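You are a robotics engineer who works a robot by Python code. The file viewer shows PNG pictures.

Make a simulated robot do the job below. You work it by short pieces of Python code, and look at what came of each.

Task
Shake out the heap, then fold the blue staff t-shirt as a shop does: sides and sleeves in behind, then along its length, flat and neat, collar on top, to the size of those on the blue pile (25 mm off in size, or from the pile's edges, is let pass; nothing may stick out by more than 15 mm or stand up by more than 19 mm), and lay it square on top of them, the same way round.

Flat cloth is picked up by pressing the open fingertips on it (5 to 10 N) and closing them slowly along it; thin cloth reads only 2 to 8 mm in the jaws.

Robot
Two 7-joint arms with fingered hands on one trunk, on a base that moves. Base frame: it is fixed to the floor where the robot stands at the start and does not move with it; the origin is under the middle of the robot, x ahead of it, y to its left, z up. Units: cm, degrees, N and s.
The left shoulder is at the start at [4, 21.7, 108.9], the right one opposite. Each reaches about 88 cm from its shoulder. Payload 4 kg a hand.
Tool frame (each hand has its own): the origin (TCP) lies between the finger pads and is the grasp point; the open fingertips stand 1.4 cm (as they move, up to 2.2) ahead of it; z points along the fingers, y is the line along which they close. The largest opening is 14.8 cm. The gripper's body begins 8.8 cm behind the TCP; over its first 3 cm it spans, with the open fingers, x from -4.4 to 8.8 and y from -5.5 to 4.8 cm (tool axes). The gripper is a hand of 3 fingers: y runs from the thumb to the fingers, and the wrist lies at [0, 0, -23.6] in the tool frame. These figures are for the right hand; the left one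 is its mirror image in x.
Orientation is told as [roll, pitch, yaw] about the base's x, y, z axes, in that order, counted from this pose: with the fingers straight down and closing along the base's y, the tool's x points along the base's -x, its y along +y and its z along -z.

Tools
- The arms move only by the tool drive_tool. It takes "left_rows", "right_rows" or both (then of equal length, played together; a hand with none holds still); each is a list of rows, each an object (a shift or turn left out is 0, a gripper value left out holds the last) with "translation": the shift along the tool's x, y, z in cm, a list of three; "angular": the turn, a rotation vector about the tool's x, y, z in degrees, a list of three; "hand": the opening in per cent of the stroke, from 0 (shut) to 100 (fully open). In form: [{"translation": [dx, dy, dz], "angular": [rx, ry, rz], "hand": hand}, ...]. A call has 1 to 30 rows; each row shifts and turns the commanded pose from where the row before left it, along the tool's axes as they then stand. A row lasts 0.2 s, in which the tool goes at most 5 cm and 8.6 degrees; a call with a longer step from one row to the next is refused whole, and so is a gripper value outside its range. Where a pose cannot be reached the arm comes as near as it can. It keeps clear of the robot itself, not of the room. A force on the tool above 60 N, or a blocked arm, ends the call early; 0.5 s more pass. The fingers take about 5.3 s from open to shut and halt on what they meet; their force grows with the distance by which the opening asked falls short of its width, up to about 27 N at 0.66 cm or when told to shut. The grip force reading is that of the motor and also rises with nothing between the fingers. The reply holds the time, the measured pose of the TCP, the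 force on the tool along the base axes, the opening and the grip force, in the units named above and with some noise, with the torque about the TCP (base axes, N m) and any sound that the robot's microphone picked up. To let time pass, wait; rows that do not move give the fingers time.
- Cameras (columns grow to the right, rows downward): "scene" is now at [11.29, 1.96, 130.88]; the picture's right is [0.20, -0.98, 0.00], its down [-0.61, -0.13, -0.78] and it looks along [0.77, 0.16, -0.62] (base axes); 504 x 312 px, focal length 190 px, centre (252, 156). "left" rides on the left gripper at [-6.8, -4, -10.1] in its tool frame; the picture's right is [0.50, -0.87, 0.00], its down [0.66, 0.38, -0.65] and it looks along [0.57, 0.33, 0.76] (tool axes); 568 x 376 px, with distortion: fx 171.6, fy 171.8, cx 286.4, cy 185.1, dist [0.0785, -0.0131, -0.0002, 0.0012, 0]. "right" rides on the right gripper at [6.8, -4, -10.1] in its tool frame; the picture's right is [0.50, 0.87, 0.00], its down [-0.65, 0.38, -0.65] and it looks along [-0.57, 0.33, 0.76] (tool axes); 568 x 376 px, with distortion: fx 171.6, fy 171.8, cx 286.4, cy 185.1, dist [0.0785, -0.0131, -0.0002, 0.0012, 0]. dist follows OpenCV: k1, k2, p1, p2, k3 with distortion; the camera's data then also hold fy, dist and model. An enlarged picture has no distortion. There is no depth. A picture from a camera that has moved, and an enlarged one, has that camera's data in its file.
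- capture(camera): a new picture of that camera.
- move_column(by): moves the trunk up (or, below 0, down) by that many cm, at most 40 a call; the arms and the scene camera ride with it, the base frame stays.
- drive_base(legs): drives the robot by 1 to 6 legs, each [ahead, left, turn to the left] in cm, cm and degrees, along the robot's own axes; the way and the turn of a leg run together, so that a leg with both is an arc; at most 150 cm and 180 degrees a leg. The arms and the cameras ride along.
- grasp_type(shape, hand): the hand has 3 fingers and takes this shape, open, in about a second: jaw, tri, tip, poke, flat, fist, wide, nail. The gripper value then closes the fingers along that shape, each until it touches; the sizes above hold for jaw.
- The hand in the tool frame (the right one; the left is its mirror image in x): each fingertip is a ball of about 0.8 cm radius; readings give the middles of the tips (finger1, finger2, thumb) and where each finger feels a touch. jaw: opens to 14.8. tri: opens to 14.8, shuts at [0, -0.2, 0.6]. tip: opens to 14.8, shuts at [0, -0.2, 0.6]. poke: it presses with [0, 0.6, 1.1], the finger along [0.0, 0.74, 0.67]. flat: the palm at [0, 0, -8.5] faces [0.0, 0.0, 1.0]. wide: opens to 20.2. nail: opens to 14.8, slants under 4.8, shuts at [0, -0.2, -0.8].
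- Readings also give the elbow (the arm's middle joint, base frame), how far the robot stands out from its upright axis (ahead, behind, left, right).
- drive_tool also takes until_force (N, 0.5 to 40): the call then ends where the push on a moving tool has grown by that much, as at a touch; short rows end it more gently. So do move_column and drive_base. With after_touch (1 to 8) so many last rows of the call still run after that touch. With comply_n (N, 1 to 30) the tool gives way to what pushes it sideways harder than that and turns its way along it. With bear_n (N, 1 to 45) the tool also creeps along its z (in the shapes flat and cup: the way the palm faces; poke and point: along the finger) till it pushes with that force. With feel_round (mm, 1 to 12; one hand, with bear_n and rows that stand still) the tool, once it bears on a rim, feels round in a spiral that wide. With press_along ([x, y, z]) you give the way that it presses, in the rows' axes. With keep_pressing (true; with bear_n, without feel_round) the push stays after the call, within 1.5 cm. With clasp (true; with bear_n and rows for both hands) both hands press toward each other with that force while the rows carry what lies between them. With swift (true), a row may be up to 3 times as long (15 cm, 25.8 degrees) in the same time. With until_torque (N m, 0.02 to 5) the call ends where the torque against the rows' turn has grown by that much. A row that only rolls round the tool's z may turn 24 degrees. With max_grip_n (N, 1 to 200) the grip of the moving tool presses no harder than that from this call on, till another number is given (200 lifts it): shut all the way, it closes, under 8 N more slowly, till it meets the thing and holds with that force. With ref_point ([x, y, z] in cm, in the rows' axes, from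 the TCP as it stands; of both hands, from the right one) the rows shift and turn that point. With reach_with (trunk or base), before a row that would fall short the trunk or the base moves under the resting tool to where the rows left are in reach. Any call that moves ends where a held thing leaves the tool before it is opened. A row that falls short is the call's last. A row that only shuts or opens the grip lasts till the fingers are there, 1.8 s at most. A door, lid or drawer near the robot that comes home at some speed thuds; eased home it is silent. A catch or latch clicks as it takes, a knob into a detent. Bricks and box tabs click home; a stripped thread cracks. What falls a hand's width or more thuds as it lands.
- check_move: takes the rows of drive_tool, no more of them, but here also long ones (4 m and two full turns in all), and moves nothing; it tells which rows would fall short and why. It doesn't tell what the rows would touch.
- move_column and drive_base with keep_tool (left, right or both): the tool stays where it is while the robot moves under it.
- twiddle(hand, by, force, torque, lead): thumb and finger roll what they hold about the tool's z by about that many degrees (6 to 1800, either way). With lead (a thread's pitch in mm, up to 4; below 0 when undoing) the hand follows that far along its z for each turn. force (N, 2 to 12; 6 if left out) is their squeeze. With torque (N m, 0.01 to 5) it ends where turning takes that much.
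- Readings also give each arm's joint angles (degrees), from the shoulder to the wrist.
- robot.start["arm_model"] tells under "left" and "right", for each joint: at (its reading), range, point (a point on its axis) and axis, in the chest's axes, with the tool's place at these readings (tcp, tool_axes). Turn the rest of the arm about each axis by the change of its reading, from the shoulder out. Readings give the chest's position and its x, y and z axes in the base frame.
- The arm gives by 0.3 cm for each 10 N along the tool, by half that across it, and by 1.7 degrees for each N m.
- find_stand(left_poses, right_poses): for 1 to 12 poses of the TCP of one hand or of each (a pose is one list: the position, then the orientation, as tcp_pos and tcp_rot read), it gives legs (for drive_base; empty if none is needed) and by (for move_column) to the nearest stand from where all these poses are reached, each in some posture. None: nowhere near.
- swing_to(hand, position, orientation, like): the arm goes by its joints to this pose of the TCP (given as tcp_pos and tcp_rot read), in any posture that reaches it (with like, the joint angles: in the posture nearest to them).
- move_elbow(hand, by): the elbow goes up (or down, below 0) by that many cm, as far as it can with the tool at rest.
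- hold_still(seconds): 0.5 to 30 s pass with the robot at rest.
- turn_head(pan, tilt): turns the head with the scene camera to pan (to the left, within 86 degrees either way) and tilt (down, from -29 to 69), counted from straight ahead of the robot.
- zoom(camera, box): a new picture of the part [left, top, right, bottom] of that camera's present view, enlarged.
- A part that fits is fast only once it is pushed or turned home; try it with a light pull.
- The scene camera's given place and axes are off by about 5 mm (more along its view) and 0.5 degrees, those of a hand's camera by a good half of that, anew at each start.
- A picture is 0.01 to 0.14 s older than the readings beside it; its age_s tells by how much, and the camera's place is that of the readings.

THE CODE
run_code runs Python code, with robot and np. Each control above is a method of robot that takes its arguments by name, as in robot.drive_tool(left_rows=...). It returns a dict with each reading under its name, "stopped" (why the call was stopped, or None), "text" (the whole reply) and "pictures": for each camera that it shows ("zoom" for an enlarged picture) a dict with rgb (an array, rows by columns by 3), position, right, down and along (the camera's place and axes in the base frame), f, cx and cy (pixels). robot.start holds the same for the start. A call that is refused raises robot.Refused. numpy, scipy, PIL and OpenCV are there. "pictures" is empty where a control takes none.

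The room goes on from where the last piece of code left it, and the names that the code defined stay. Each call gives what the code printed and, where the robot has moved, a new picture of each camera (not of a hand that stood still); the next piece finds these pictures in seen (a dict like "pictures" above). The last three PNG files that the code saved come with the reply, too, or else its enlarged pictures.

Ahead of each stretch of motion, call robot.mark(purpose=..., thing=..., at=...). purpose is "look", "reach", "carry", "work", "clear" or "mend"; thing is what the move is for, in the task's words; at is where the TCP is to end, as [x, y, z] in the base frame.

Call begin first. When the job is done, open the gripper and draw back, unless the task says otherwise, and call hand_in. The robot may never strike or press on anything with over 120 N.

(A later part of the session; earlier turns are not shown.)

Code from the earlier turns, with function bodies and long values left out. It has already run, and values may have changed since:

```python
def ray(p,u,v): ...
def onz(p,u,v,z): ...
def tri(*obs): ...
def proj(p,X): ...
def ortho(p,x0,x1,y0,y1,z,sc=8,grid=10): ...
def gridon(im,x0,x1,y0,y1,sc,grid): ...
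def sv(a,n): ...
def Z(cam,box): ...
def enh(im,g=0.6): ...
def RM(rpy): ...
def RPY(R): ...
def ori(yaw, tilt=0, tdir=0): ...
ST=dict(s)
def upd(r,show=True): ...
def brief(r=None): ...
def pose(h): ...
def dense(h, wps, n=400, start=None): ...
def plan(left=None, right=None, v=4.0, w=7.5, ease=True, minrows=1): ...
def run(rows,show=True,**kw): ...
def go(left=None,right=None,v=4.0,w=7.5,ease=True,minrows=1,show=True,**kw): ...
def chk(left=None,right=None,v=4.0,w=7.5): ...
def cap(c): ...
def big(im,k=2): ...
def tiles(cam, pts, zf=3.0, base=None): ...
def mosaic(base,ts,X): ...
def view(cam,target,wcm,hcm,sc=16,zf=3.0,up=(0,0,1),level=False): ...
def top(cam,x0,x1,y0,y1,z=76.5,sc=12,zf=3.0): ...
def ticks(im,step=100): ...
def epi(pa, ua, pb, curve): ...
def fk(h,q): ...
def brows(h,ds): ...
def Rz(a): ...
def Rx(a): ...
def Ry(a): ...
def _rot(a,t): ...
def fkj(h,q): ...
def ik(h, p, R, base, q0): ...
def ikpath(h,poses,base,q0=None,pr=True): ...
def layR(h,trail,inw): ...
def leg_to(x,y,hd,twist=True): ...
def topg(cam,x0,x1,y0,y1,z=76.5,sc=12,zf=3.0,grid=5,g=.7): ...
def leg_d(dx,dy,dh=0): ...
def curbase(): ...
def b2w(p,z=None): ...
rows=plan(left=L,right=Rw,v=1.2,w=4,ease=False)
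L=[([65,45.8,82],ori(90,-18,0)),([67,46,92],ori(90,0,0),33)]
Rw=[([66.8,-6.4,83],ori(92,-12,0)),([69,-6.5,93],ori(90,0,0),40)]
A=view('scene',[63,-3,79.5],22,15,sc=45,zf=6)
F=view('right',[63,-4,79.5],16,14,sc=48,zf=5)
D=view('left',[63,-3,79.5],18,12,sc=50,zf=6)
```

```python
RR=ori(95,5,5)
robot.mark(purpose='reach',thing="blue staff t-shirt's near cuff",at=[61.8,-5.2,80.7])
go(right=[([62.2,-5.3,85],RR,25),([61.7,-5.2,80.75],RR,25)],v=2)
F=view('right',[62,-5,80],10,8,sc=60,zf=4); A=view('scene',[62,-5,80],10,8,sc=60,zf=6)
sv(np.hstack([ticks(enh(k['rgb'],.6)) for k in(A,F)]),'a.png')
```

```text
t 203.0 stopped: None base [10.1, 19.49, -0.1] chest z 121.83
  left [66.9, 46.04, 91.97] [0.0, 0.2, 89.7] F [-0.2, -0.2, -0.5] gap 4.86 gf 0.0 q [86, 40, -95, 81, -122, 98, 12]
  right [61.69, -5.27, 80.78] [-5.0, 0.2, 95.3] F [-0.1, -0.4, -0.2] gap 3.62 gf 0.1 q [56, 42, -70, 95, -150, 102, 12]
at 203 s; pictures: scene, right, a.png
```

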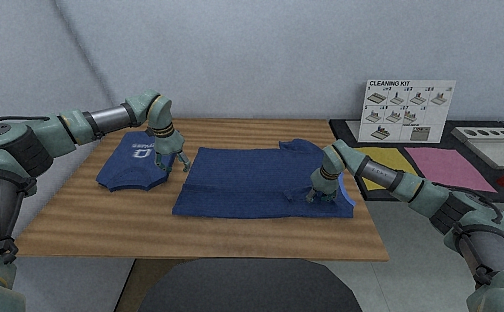

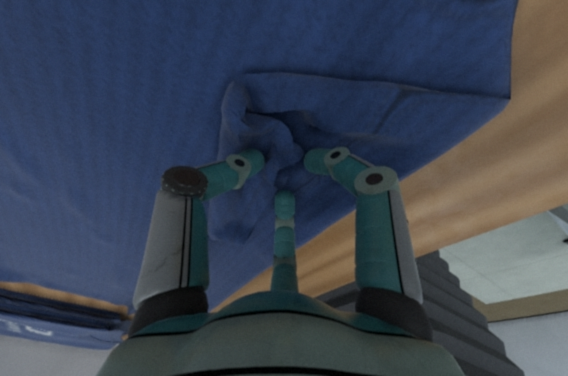

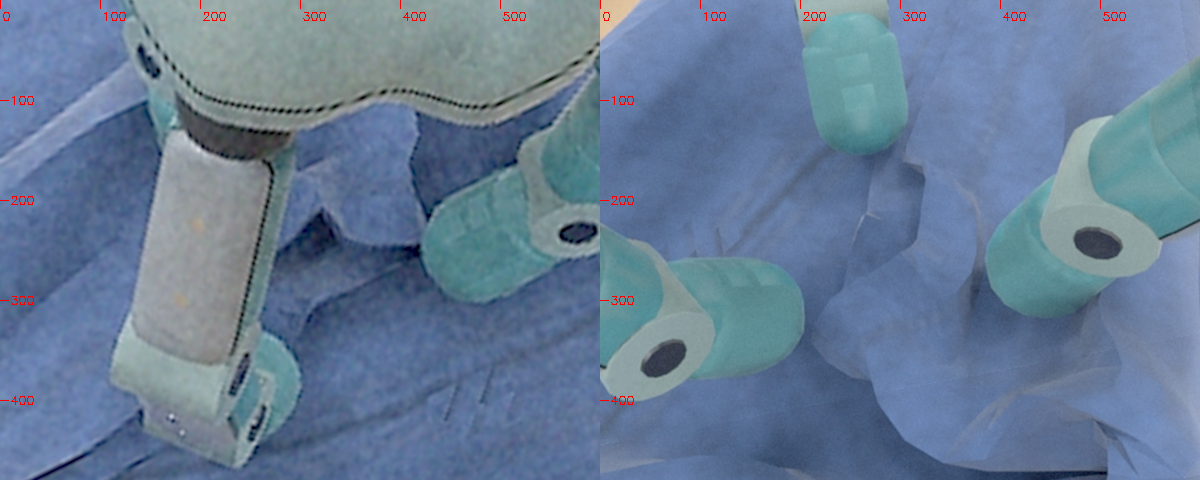

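```python
rows=plan(right=[([61.7,-5.3,80.45],RR)],ease=False); rows['right_rows']+=[{},{'hand':10},{'hand':0},{'hand':0}]
run(rows); print(ST['right_fingertips'])
robot.mark(purpose='work',thing="blue staff t-shirt's near sleeve: lay it out flat",at=[64,-5,83.5])
go(right=[([64,-5,83.5],ori(98,0,0))],v=1.5)
F=view('right',[63,-5,81],16,12,sc=38,zf=3,level=True); A=view('scene',[63,-4,81],16,12,sc=38,zf=6)
sv(np.hstack([ticks(enh(k['rgb'],.6)) for k in(A,F)]),'a.png')
```

```text
t 205.0 stopped: None base [10.1, 19.49, -0.1] chest z 121.83
  left [66.9, 46.05, 91.97] [0.0, 0.2, 89.7] F [-0.3, 0.1, -0.2] gap 4.86 gf 0.1 q [86, 40, -95, 81, -122, 98, 12]
  right [61.7, -5.27, 80.44] [-5.0, -0.3, 94.8] F [0.0, -0.4, 0.1] gap 1.91 gf 26.8 q [56, 42, -69, 94, -150, 101, 12]
[[0.52, 0.51, 0.03], [-0.52, 0.3, -0.03], [0.06, -1.03, 0.19]]
t 206.5 stopped: None base [10.1, 19.49, -0.1] chest z 121.83
  left [66.91, 46.06, 91.96] [0.0, 0.2, 89.7] F [-0.1, -0.2, -0.2] gap 4.86 gf 0.0 q [86, 40, -95, 82, -122, 98, 12]
  right [63.96, -4.95, 83.48] [0.0, 0.0, 98.0] F [0.0, -0.1, -0.5] gap 1.51 gf 27.0 q [63, 38, -73, 86, -145, 107, 2]
at 207 s; pictures: scene, right, a.png
```

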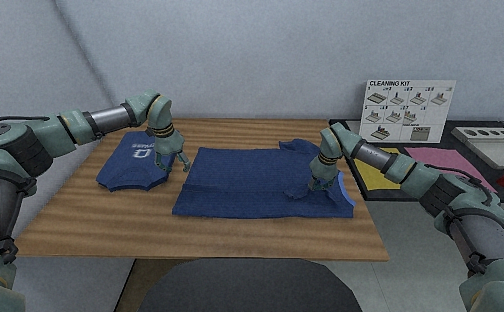

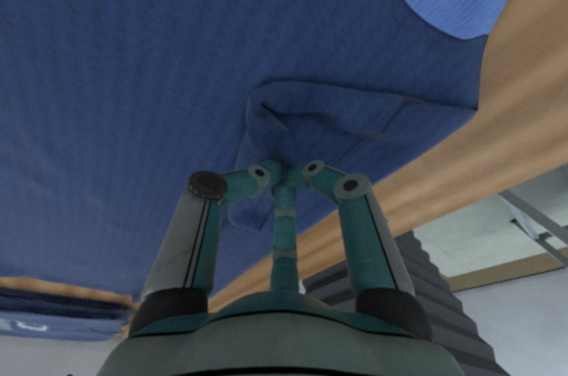

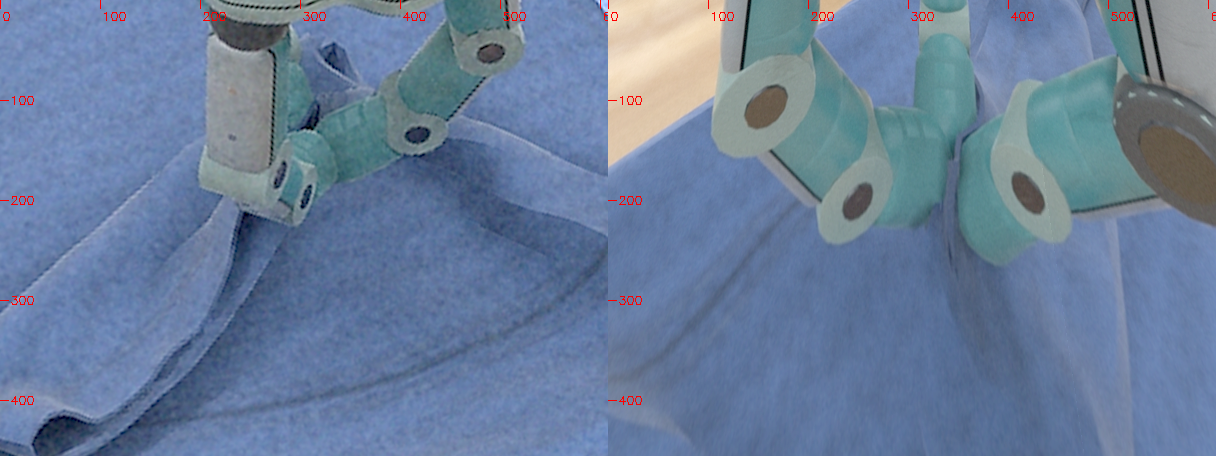

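```python
robot.mark(purpose='work',thing="blue staff t-shirt's near sleeve: lay it out flat",at=[71.8,-3.3,81.5])
Rw=[([67.5,-4.4,84.8],ori(100,-3,0)),([70.5,-3.7,83.3],ori(103,-6,0)),([71.8,-3.3,81.6],ori(104,-8,10))]
r=chk(right=Rw,v=1.6)
go(right=Rw,v=1.6)
A=view('scene',[65,-2,80],28,18,sc=36,zf=5); sv(ticks(enh(A['rgb'],.6)),'a.png')
D=view('left',[65,-3,79.5],26,12,sc=36,zf=6); sv(ticks(enh(D['rgb'],.6)),'b.png')
```

```text
8 rows: every row is in reach
right fingertips at the last pose, as now bent (base frame): [[71.4, -4.0, 81.6], [71.4, -2.9, 81.6], [72.7, -3.1, 81.2]]
t 209.6 stopped: None base [10.1, 19.49, -0.1] chest z 121.83
  left [66.9, 46.1, 91.96] [0.0, 0.3, 89.7] F [0.3, -0.1, -0.3] gap 4.86 gf 0.1 q [86, 40, -95, 82, -122, 98, 12]
  right [71.8, -3.31, 81.6] [8.1, -0.4, 104.3] F [1.1, -0.3, 0.2] gap 1.51 gf 26.9 q [72, 17, -79, 39, -138, 106, -26]
at 210 s; pictures: scene, right, a.png, b.png
```

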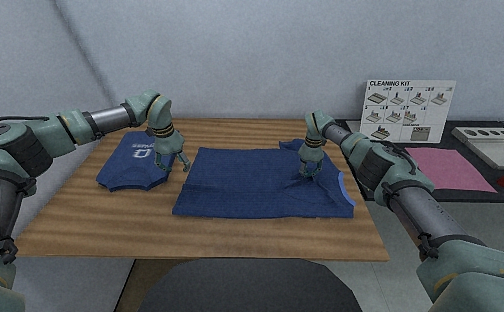

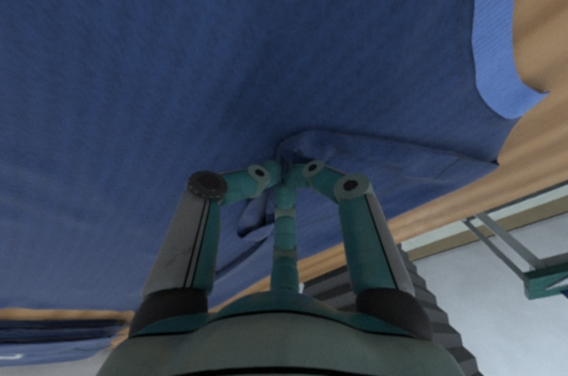

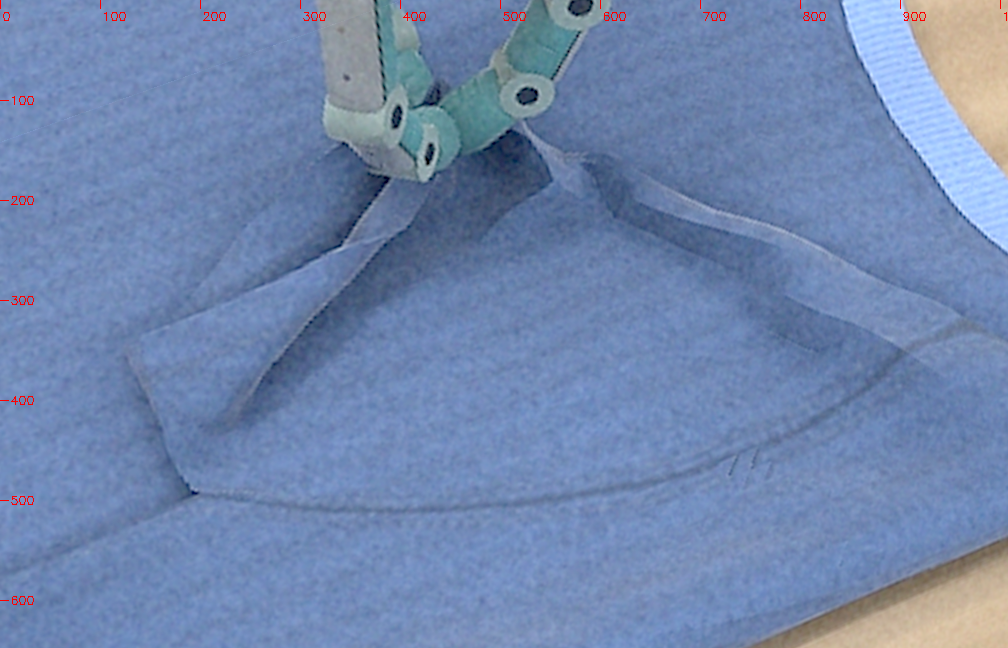

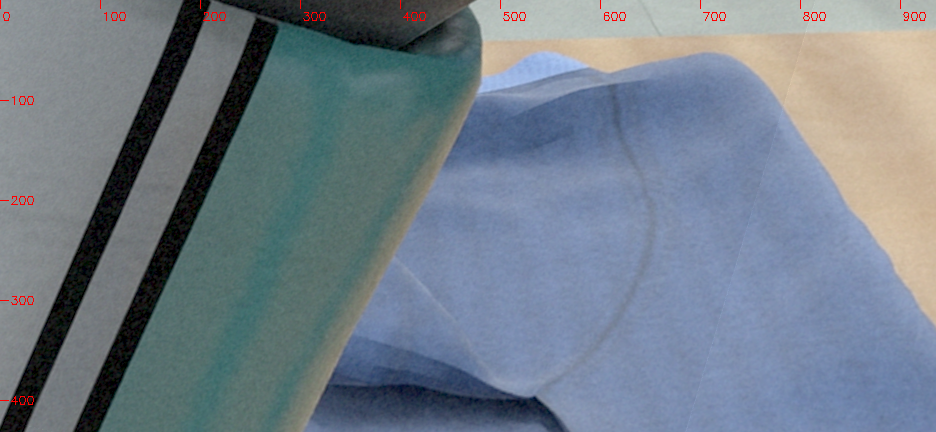

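```python
rows=plan(right=[([72.6,-3.9,80.6],ori(104,-3,10))],v=1.2,ease=False); rows['right_rows']+=[{'hand':20}]
run(rows)
robot.mark(purpose='clear',thing="blue staff t-shirt's near sleeve",at=[77,-5,92])
go(right=[([74.8,-3.7,82],ori(102,4,10)),([77,-5,92],ori(100,14,0),40)],v=2.5)
sv(topg('scene',45,102,-28,58,z=78.4,sc=14,zf=3),'a.png')
A=view('scene',[65,-2,80],28,18,sc=36,zf=5); sv(ticks(enh(A['rgb'],.6)),'b.png')
```

```text
t 211.4 stopped: None base [10.1, 19.49, -0.1] chest z 121.83
  left [66.9, 46.09, 91.96] [0.0, 0.2, 89.7] F [-0.2, 0.0, -0.3] gap 4.86 gf 0.0 q [86, 40, -95, 82, -122, 98, 12]
  right [72.52, -3.92, 80.69] [3.0, -0.4, 103.9] F [-0.6, 0.1, 0.1] gap 3.13 gf 0.1 q [69, 21, -76, 46, -138, 100, -21]
t 214.3 stopped: None base [10.1, 19.49, -0.1] chest z 121.82
  left [66.9, 46.06, 91.97] [0.0, 0.2, 89.7] F [-0.2, -0.4, -0.3] gap 4.86 gf 0.1 q [87, 40, -95, 82, -122, 98, 12]
  right [76.99, -5.07, 91.98] [-13.8, 2.4, 99.5] F [-0.6, -1.0, -1.0] gap 5.89 gf 0.2 q [75, 31, -74, 67, -143, 98, -5]
at 214 s; pictures: scene, right, a.png, b.png
```

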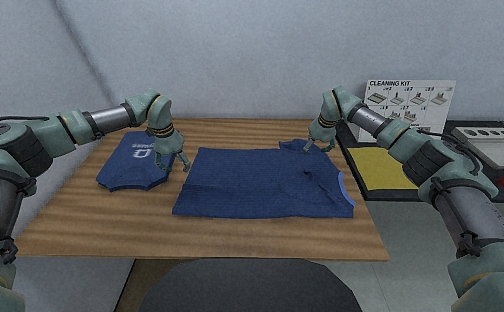

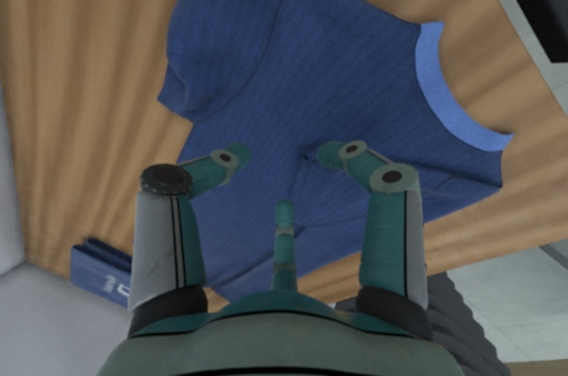

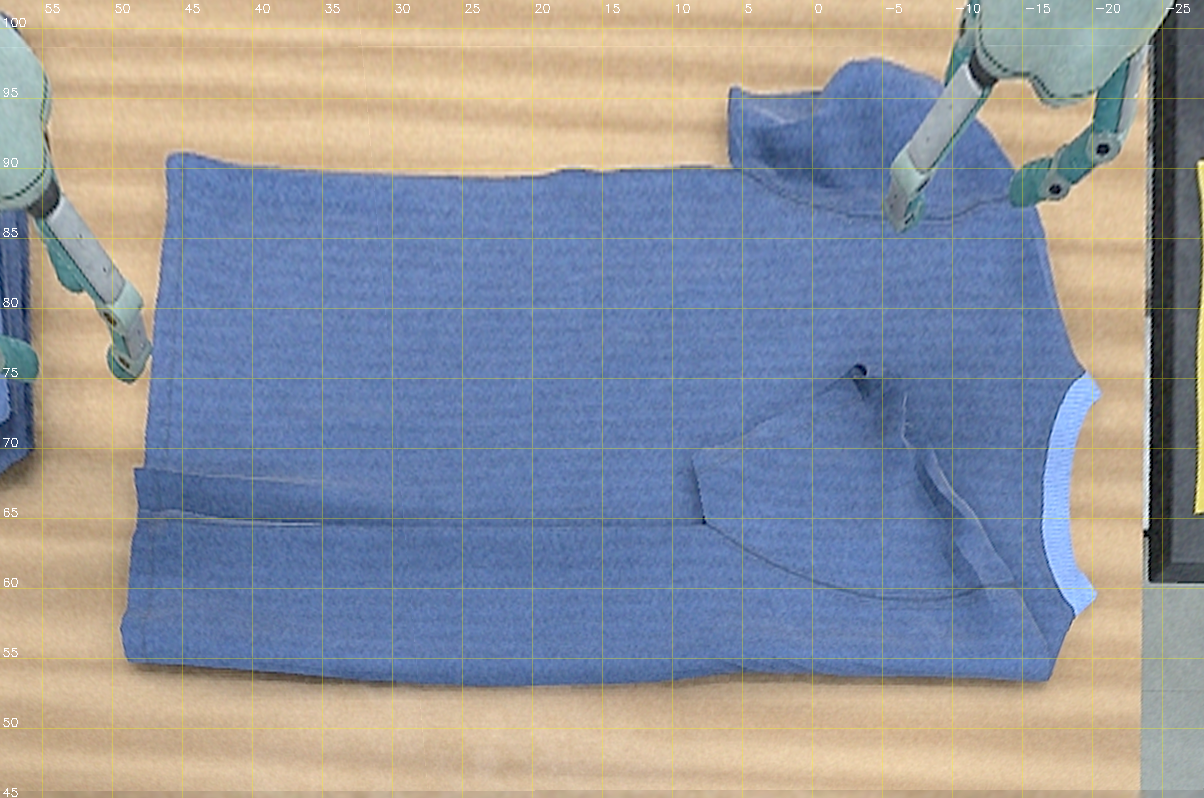

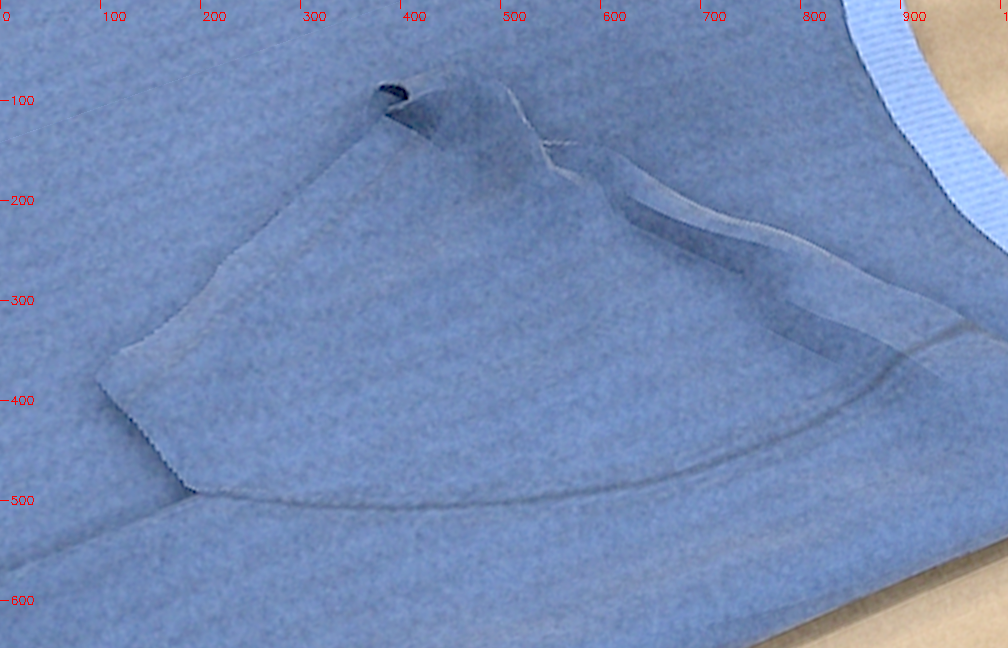

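```python
A2=view('scene',[93,-4,79.5],24,13,sc=36,zf=6); F2=view('right',[92,-3,79.5],24,16,sc=36,zf=4)
sv(np.vstack([ticks(enh(k['rgb'],.6)) for k in(A2,F2)]),'a.png')
B2=view('scene',[89,45,79],14,9,sc=40,zf=6); D2=view('left',[89,45,79],14,9,sc=40,zf=6); E2=view('right',[89,45,79],14,9,sc=40,zf=6)
sv(np.hstack([ticks(enh(k['rgb'],.6)) for k in(B2,D2,E2)]),'b.png')
Aold=view
```

```text
at 214 s; pictures: a.png, b.png
```

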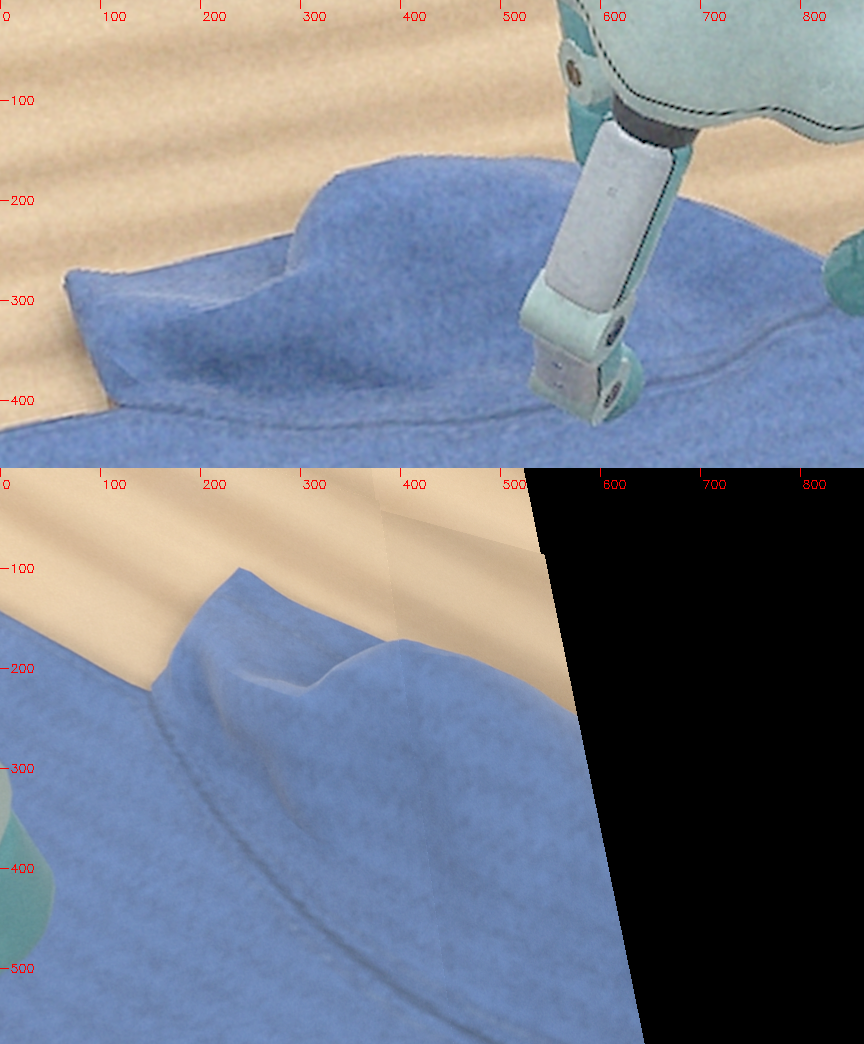

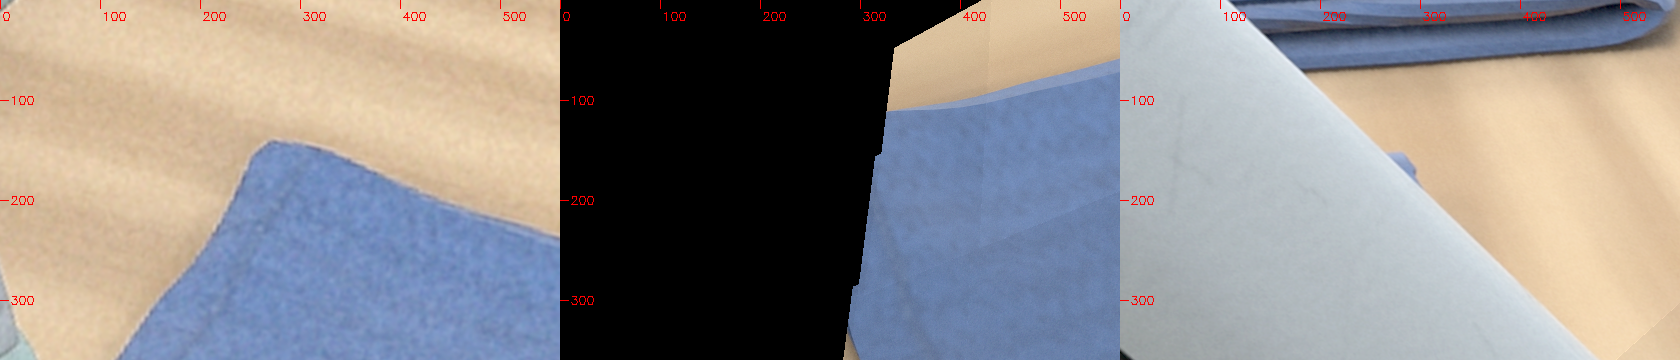

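```python
robot.mark(purpose='reach',thing="blue staff t-shirt's far sleeve",at=[95,-6,88])
upd(robot.move_column(by=-14,keep_tool='both'),False)
r=upd(robot.drive_base(legs=[leg_to(14,6,52)],keep_tool='right')); print(r['text'][-330:])
upd(robot.turn_head(pan=-48,tilt=40),False)
Rw=[([94.5,-6.5,87.5],ori(88,3,0),36)]
r=chk(right=Rw+[([95,-6,79.8],ori(88,0,0))],v=3)
```

```text
t 225.0 stopped: None base [14.02, 6.81, 53.5] chest z 108.04
  left [26.82, 67.87, 92.01] [0.0, 0.2, 143.0] F [0.5, -0.5, 0.6] gap 4.86 gf 0.0 q [102, 39, -97, 80, -117, 112, 4]
  right [77.27, -3.32, 91.99] [-14.0, 2.6, 100.7] F [0.5, 0.0, -1.0] gap 5.89 gf 0.1 q [85, 102, -72, 120, -136, 118, 20]
6]
right_elbow: [60.1, -28.6, 109.5]
trunk travel left (down, up): [-25.1, 25.5]
robot x, y, heading: [14.02, 6.81, 53.5]
stands out: [64.0, 28.0, 49.0, 65.0]
chest position: [14.26, 6.72, 108.04]
chest axes: [[0.5957, 0.8032, -0.0033], [-0.8032, 0.5957, 0.001], [0.0028, 0.0021, 1.0]]
head pan, tilt: [-0.1, 45.0]
stops so far: 1
11 rows: every row is in reach
right fingertips at the last pose, as now bent (base frame): [[93.0, -9.0, 79.3], [93.2, -2.5, 79.3], [98.7, -6.0, 79.3]]
at 227 s; pictures: scene, right, left
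```

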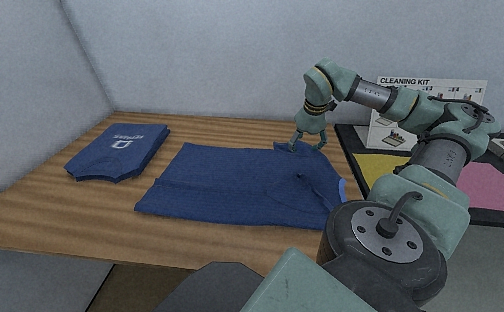

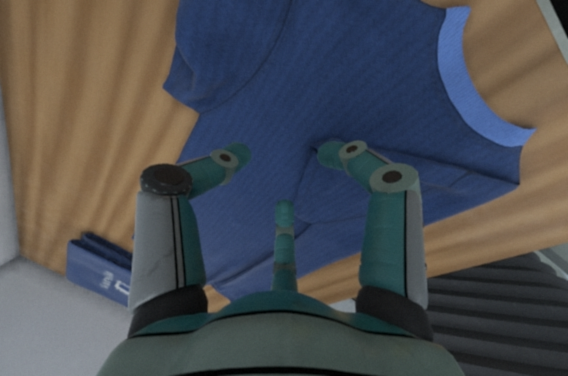

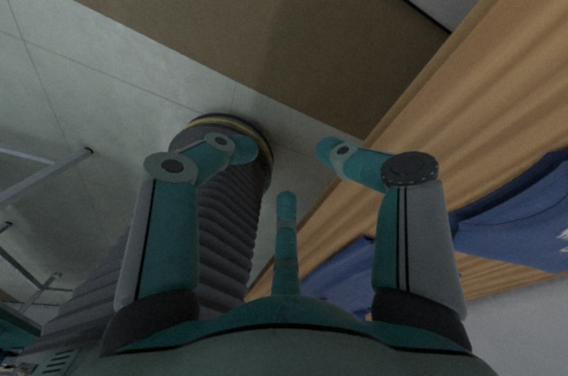

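```python
go(right=[([95,-6.5,87],ori(88,3,0),36)],v=3)
A2=view('scene',[94,-4,79.5],24,13,sc=36,zf=6); F2=view('right',[94,-4,79.5],24,18,sc=36,zf=2.5,up=(1,0,0))
sv(np.vstack([ticks(enh(k['rgb'],.6)) for k in(A2,F2)]),'a.png')
sv(topg('right',84,104,-17,10,z=79.3,sc=36,zf=2.5,grid=2),'b.png')
```

```text
t 229.4 stopped: None base [14.01, 6.81, 53.5] chest z 108.04
  left [26.82, 67.88, 92.01] [0.0, 0.2, 143.0] F [-0.2, -0.3, 0.2] gap 4.86 gf 0.0 q [102, 39, -97, 80, -118, 112, 4]
  right [94.97, -6.38, 87.03] [-2.9, 0.1, 88.1] F [-0.3, -0.6, 0.1] gap 5.26 gf 0.1 q [81, 80, -72, 56, -137, 116, -9]
at 229 s; pictures: scene, right, a.png, b.png
```

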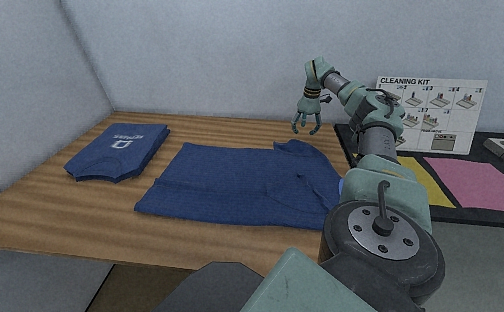

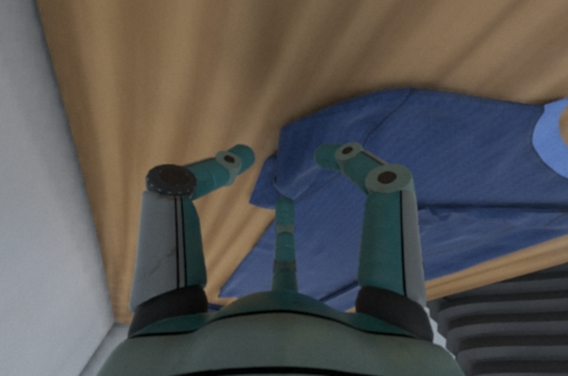

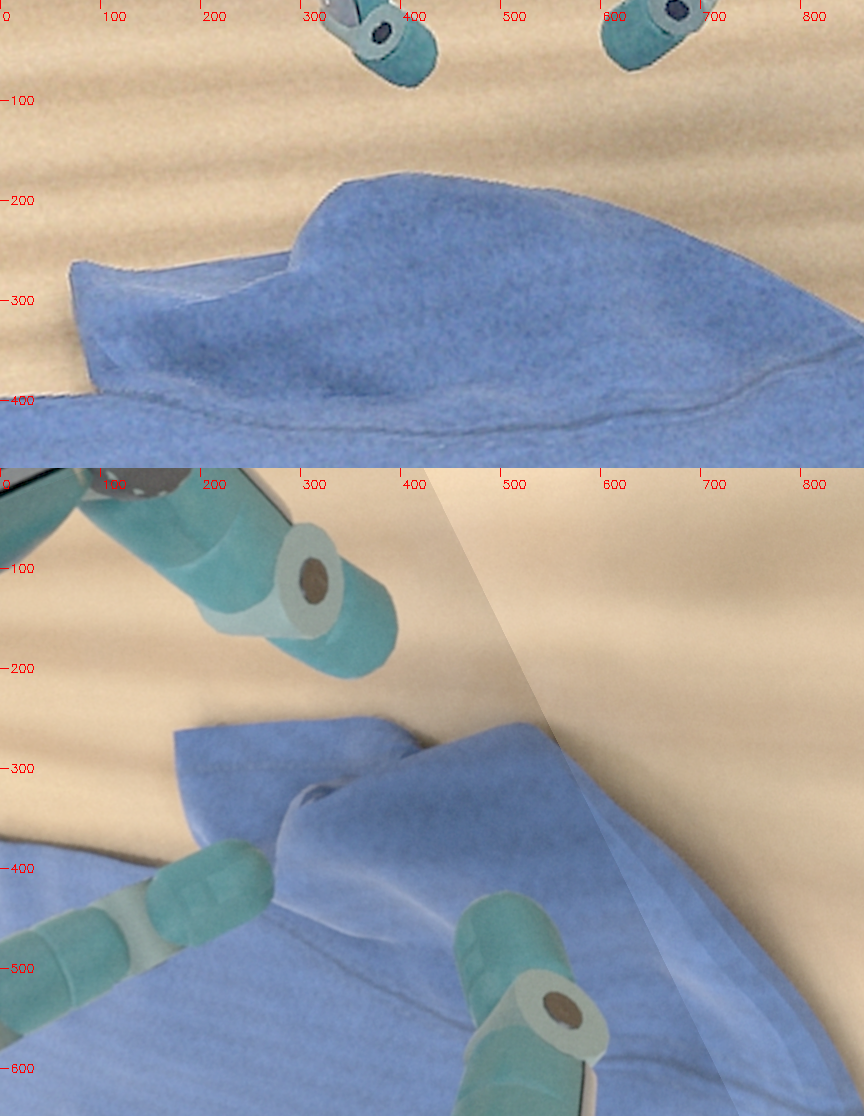

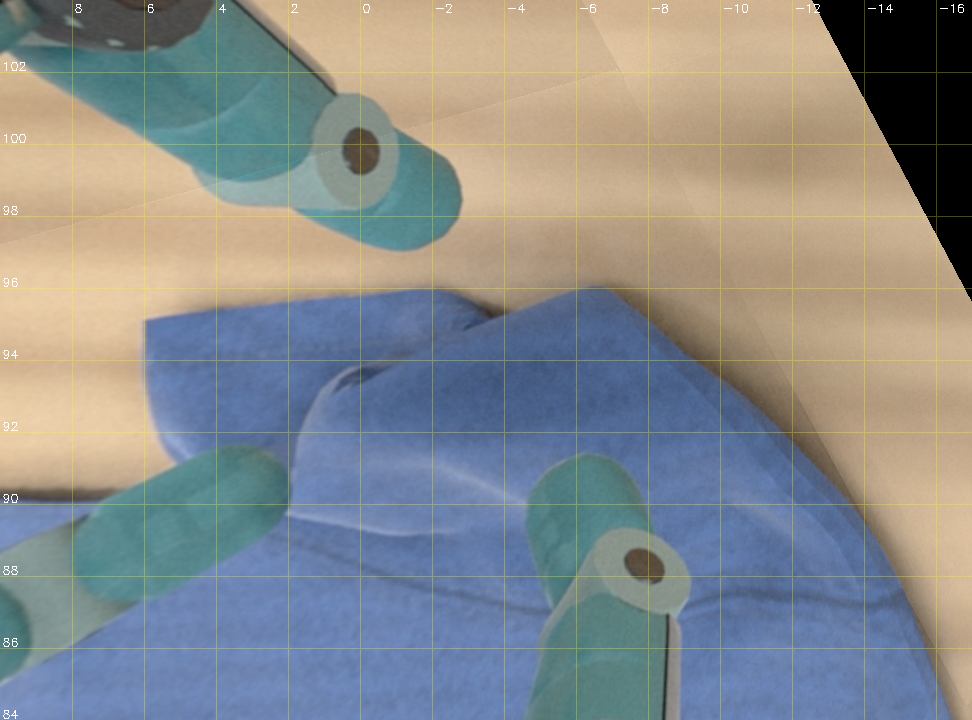

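```python
RR=ori(86,-6,0)
robot.mark(purpose='reach',thing="blue staff t-shirt's far sleeve",at=[94.5,-6,80])
r=chk(right=[([94.7,-6,83],RR,33),([94.5,-6,80.2],RR,33)],v=2)
go(right=[([94.7,-6,83],RR,33),([94.5,-6,80.3],RR,33)],v=2)
upd(robot.drive_tool(right_rows=[{},{},{},{}],bear_n=4))
sv(big(enh(Z('right',[200,90,380,220])['rgb'],.55)),'a.png')
```

```text
5 rows: every row is in reach
right fingertips at the last pose, as now bent (base frame): [[92.6, -8.9, 79.8], [93.0, -2.9, 79.8], [97.8, -6.2, 79.3]]
t 231.2 stopped: None base [14.01, 6.81, 53.5] chest z 108.04
  left [26.82, 67.88, 92.01] [0.0, 0.2, 143.0] F [0.3, -0.2, -0.1] gap 4.86 gf 0.0 q [102, 39, -97, 80, -118, 112, 4]
  right [94.57, -5.95, 80.33] [6.0, 0.0, 85.9] F [0.8, 0.0, 0.4] gap 4.82 gf 0.1 q [75, 71, -72, 36, -132, 115, -17]
t 232.4 stopped: None base [14.01, 6.81, 53.5] chest z 108.04
  left [26.83, 67.88, 92.01] [0.0, 0.2, 143.0] F [0.0, -0.7, 0.1] gap 4.86 gf 0.0 q [102, 39, -97, 80, -118, 112, 4]
  right [94.49, -6.0, 80.1] [6.0, 0.0, 85.9] F [0.6, -0.5, 1.3] gap 4.82 gf 0.1 q [74, 71, -72, 36, -131, 114, -16]
at 232 s; pictures: scene, right, a.png
```

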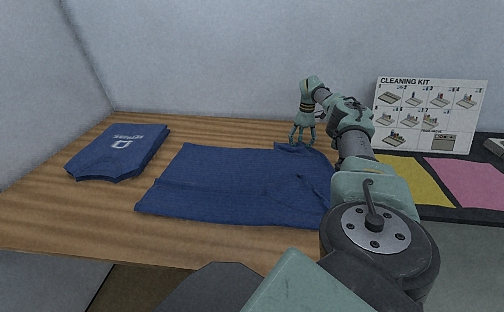

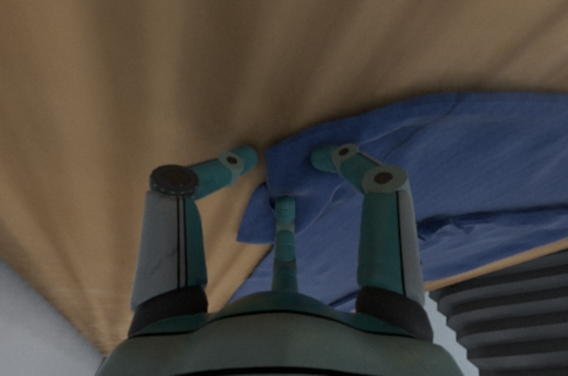

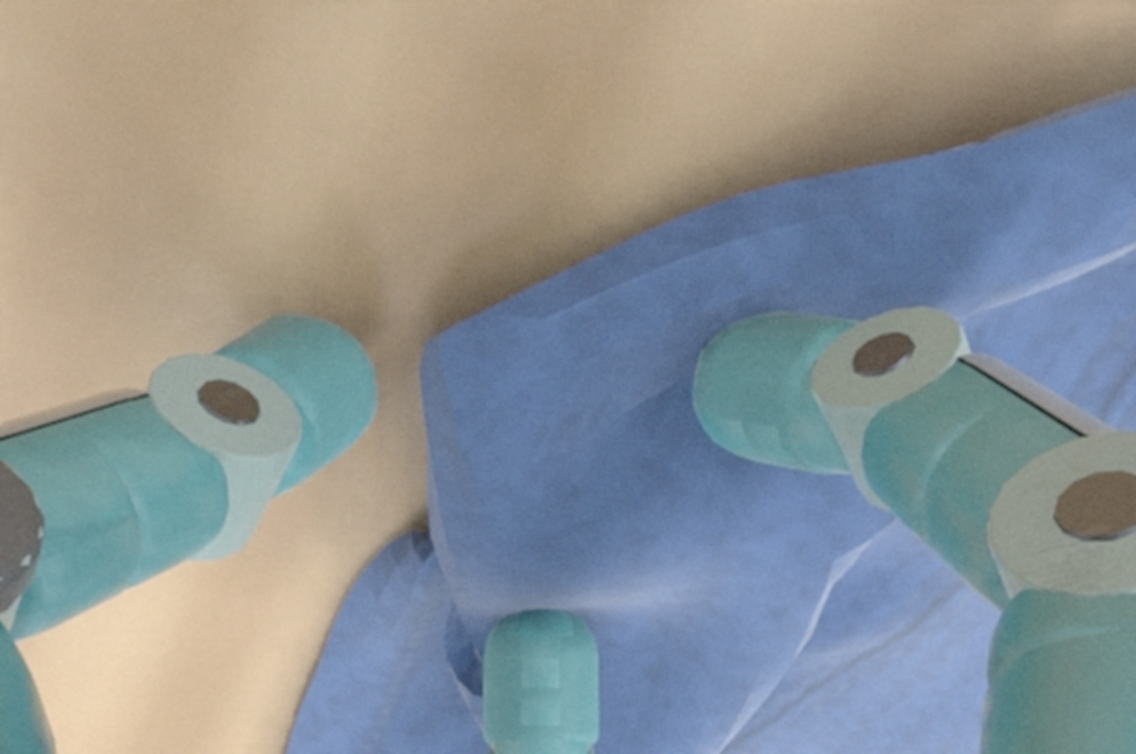

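```python
upd(robot.drive_tool(right_rows=[{},{},{},{},{'hand':22},{'hand':12},{'hand':0},{'hand':0}],bear_n=5)); print(ST['right_fingertips'])
robot.mark(purpose='work',thing='blue staff t-shirt: fold the far side and sleeve in',at=[91,-6,85.5])
go(right=[([93.8,-6,82],ori(87,2,0)),([91,-6,85.5],ori(90,18,0))],v=2,w=6)
sv(big(enh(Z('right',[170,70,410,240])['rgb'],.55)),'a.png')
```

```text
t 237.0 stopped: None base [14.01, 6.81, 53.5] chest z 108.04
  left [26.8, 67.88, 92.01] [0.0, 0.2, 143.0] F [0.2, -0.4, -0.1] gap 4.86 gf 0.0 q [102, 39, -97, 80, -118, 112, 4]
  right [94.42, -6.03, 79.56] [5.9, 0.0, 85.9] F [1.1, -0.7, 4.9] gap 2.0 gf 26.9 q [73, 71, -71, 36, -130, 113, -16]
[[0.91, 0.52, 0.18], [-0.83, 0.51, 0.11], [0.01, -0.98, 0.26]]
t 238.9 stopped: None base [14.01, 6.82, 53.5] chest z 108.04
  left [26.84, 67.88, 92.0] [0.0, 0.2, 143.0] F [0.5, -0.4, 0.7] gap 4.86 gf 0.1 q [102, 39, -97, 80, -117, 112, 4]
  right [90.92, -5.94, 85.28] [-18.1, 0.1, 90.1] F [-0.6, 0.2, -1.4] gap 1.93 gf 26.9 q [64, 96, -68, 91, -128, 89, 26]
at 239 s; pictures: scene, right, a.png
```

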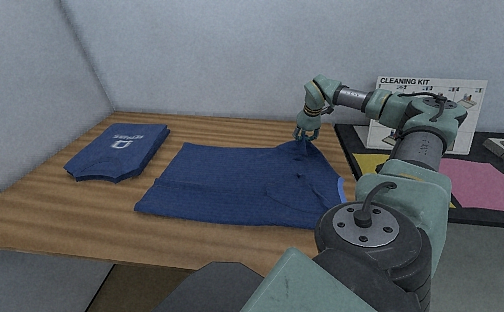

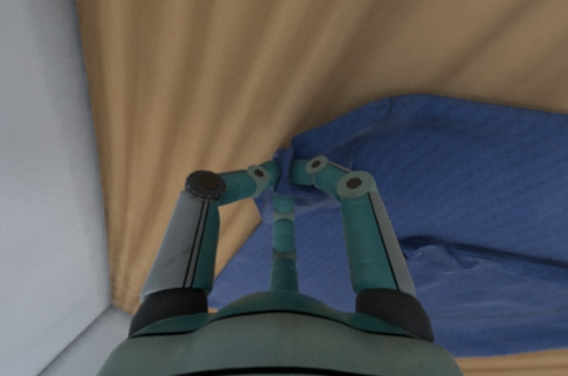

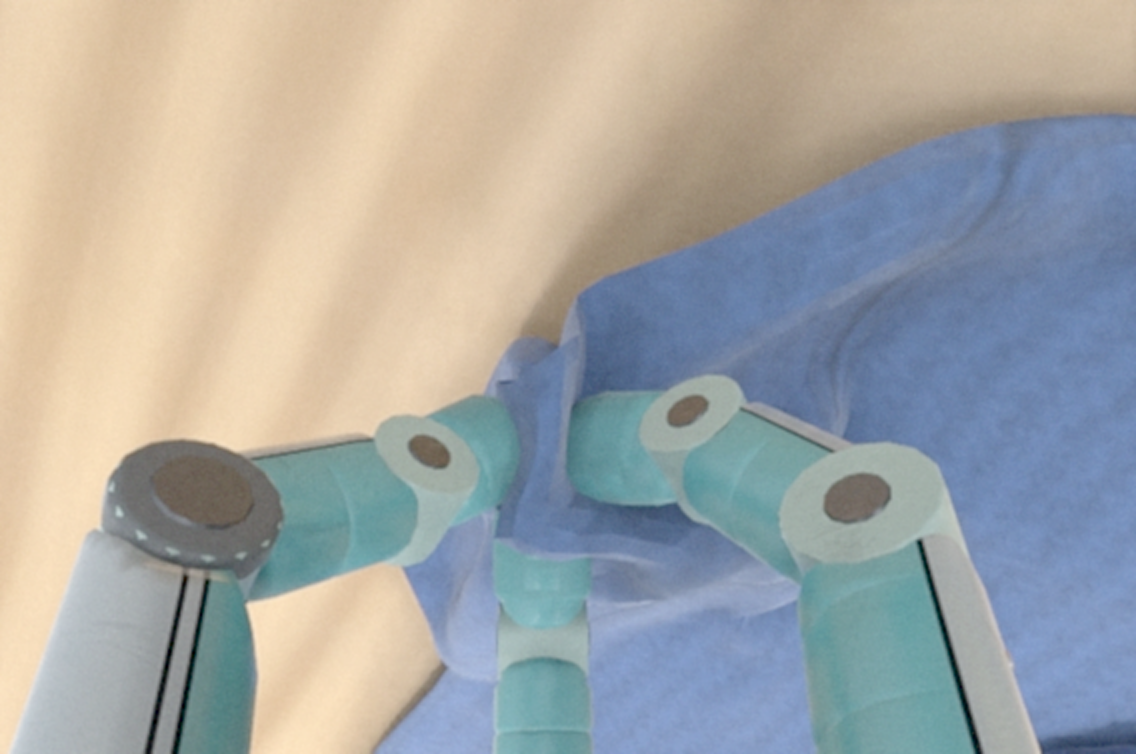

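```python
go(right=[([87,-6,86.8],ori(90,46,0))],v=2,w=7)
robot.mark(purpose='reach',thing="blue staff t-shirt's far hem corner",at=[88,44.5,86])
r=upd(robot.drive_base(legs=[leg_to(14.7,23,-15)],keep_tool='right')); print(r['text'][-330:])
upd(robot.turn_head(pan=12,tilt=42),False)
r=chk(left=[([87.5,44.5,86],ori(90,2,0),30),([88.0,44.5,79.8],ori(90,0,0),30)],v=3)
```

```text
t 240.7 stopped: None base [14.01, 6.81, 53.5] chest z 108.04
  left [26.83, 67.88, 92.0] [0.0, 0.2, 143.0] F [0.4, 0.1, 0.4] gap 4.86 gf 0.0 q [102, 39, -97, 80, -117, 112, 4]
  right [86.98, -5.99, 86.79] [-45.7, -0.1, 90.3] F [-0.3, -1.2, -2.5] gap 1.91 gf 27.3 q [63, 108, -81, 124, -163, 75, 69]
t 251.1 stopped: None base [14.44, 22.96, -14.2] chest z 108.11
  left [76.1, 34.22, 91.97] [0.0, 0.3, 75.1] F [-0.1, -0.3, 0.1] gap 4.86 gf 0.1 q [102, 39, -97, 81, -118, 112, 4]
  right [87.03, -5.05, 86.82] [-45.7, 0.0, 90.4] F [-2.6, -1.6, -2.8] gap 1.91 gf 26.7 q [78, 19, -75, 66, -149, 66, 19]
ht_elbow: [44.3, -16.7, 101.7]
trunk travel left (down, up): [-25.2, 25.4]
robot x, y, heading: [14.44, 22.96, -14.2]
stands out: [79.0, 28.0, 50.0, 39.0]
chest position: [14.93, 22.8, 108.11]
chest axes: [[0.9684, -0.2494, -0.0055], [0.2494, 0.9684, -0.0005], [0.0055, -0.0009, 1.0]]
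head pan, tilt: [-48.0, 40.1]
stops so far: 1
10 rows: every row is in reach
left fingertips at the last pose, as now bent (base frame): [[86.4, 47.2, 79.3], [86.4, 41.6, 79.3], [91.2, 44.4, 79.3]]
at 253 s; pictures: scene, right, left
```

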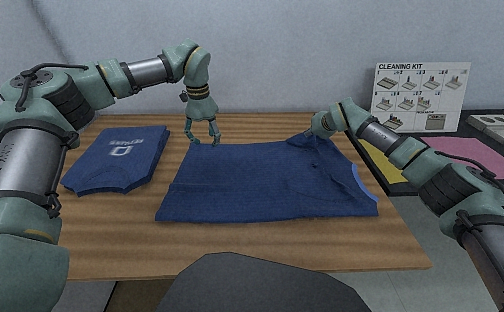

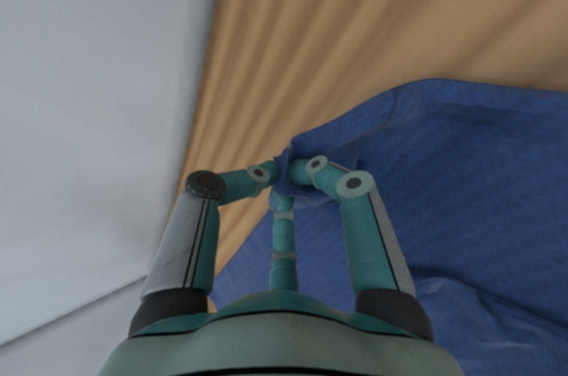

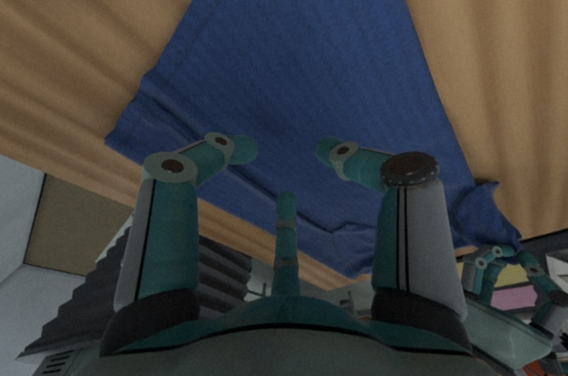

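```python
go(left=[([87.3,44.3,86],ori(90,2,0),28)],v=3)
B2=view('scene',[89,45,79],14,9,sc=40,zf=6); D2=view('left',[89,45,79],14,9,sc=40,zf=4)
sv(np.hstack([ticks(enh(k['rgb'],.6)) for k in(B2,D2)]),'b.png')
sv(topg('left',80,96,34,54,z=78.4,sc=40,zf=2.5,grid=2),'a.png')
```

```text
t 254.8 stopped: None base [14.44, 22.95, -14.2] chest z 108.11
  left [87.37, 44.35, 86.04] [-2.1, -0.1, 90.0] F [-0.6, -0.5, 0.7] gap 4.16 gf 0.1 q [95, 34, -99, 42, -117, 105, -11]
  right [86.99, -5.04, 86.85] [-45.7, 0.0, 90.4] F [-2.1, -1.9, -2.2] gap 1.91 gf 27.3 q [78, 19, -75, 67, -149, 67, 19]
at 255 s; pictures: scene, left, b.png, a.png
```

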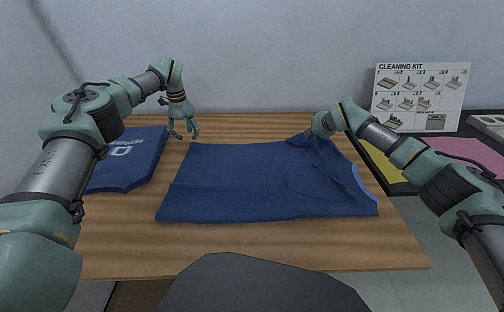

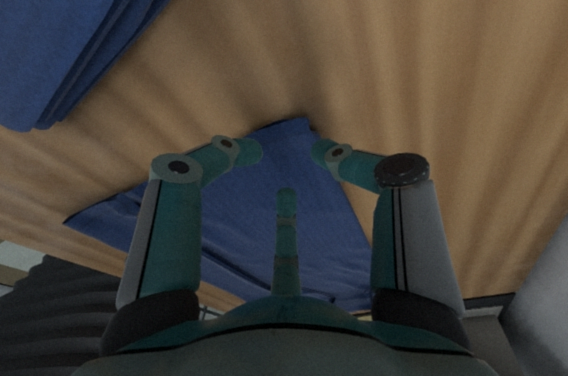

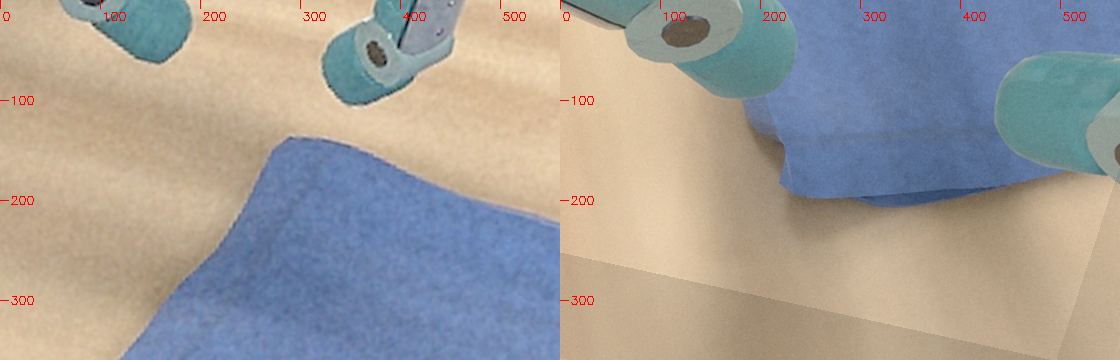

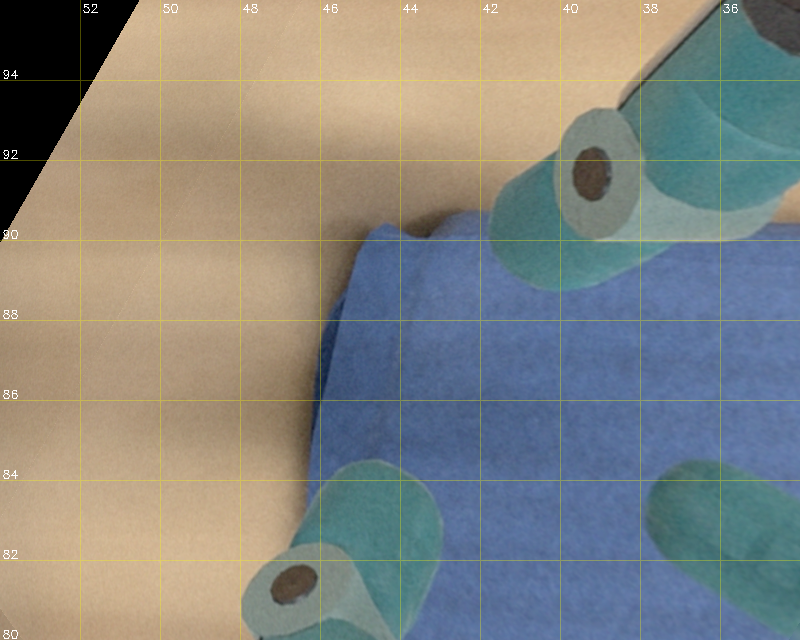

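```python
RLh=ori(90,5,0)
r=chk(left=[([88.8,43.2,82.5],RLh,28),([88.9,43.2,80.1],RLh,28),([88.9,43.2,79],RLh,28)],v=2)
if 'every row' in r['text']:
    go(left=[([88.8,43.2,82.5],RLh,28),([88.9,43.2,80.1],RLh,28)],v=2)
    sv(big(enh(Z('left',[200,90,380,220])['rgb'],.55)),'a.png')
```

```text
6 rows: every row is in reach
left fingertips at the last pose, as now bent (base frame): [[87.4, 45.6, 78.3], [87.4, 40.7, 78.3], [91.7, 43.1, 78.7]]
t 257.0 stopped: None base [14.44, 22.95, -14.2] chest z 108.11
  left [88.77, 43.04, 80.15] [-4.8, 0.0, 90.0] F [-0.1, -0.5, 0.0] gap 4.16 gf 0.1 q [88, 31, -96, 39, -116, 95, -6]
  right [86.99, -5.04, 86.85] [-45.7, 0.0, 90.4] F [-2.0, -1.8, -2.1] gap 1.91 gf 26.5 q [78, 19, -75, 67, -149, 67, 19]
at 257 s; pictures: scene, left, a.png
```

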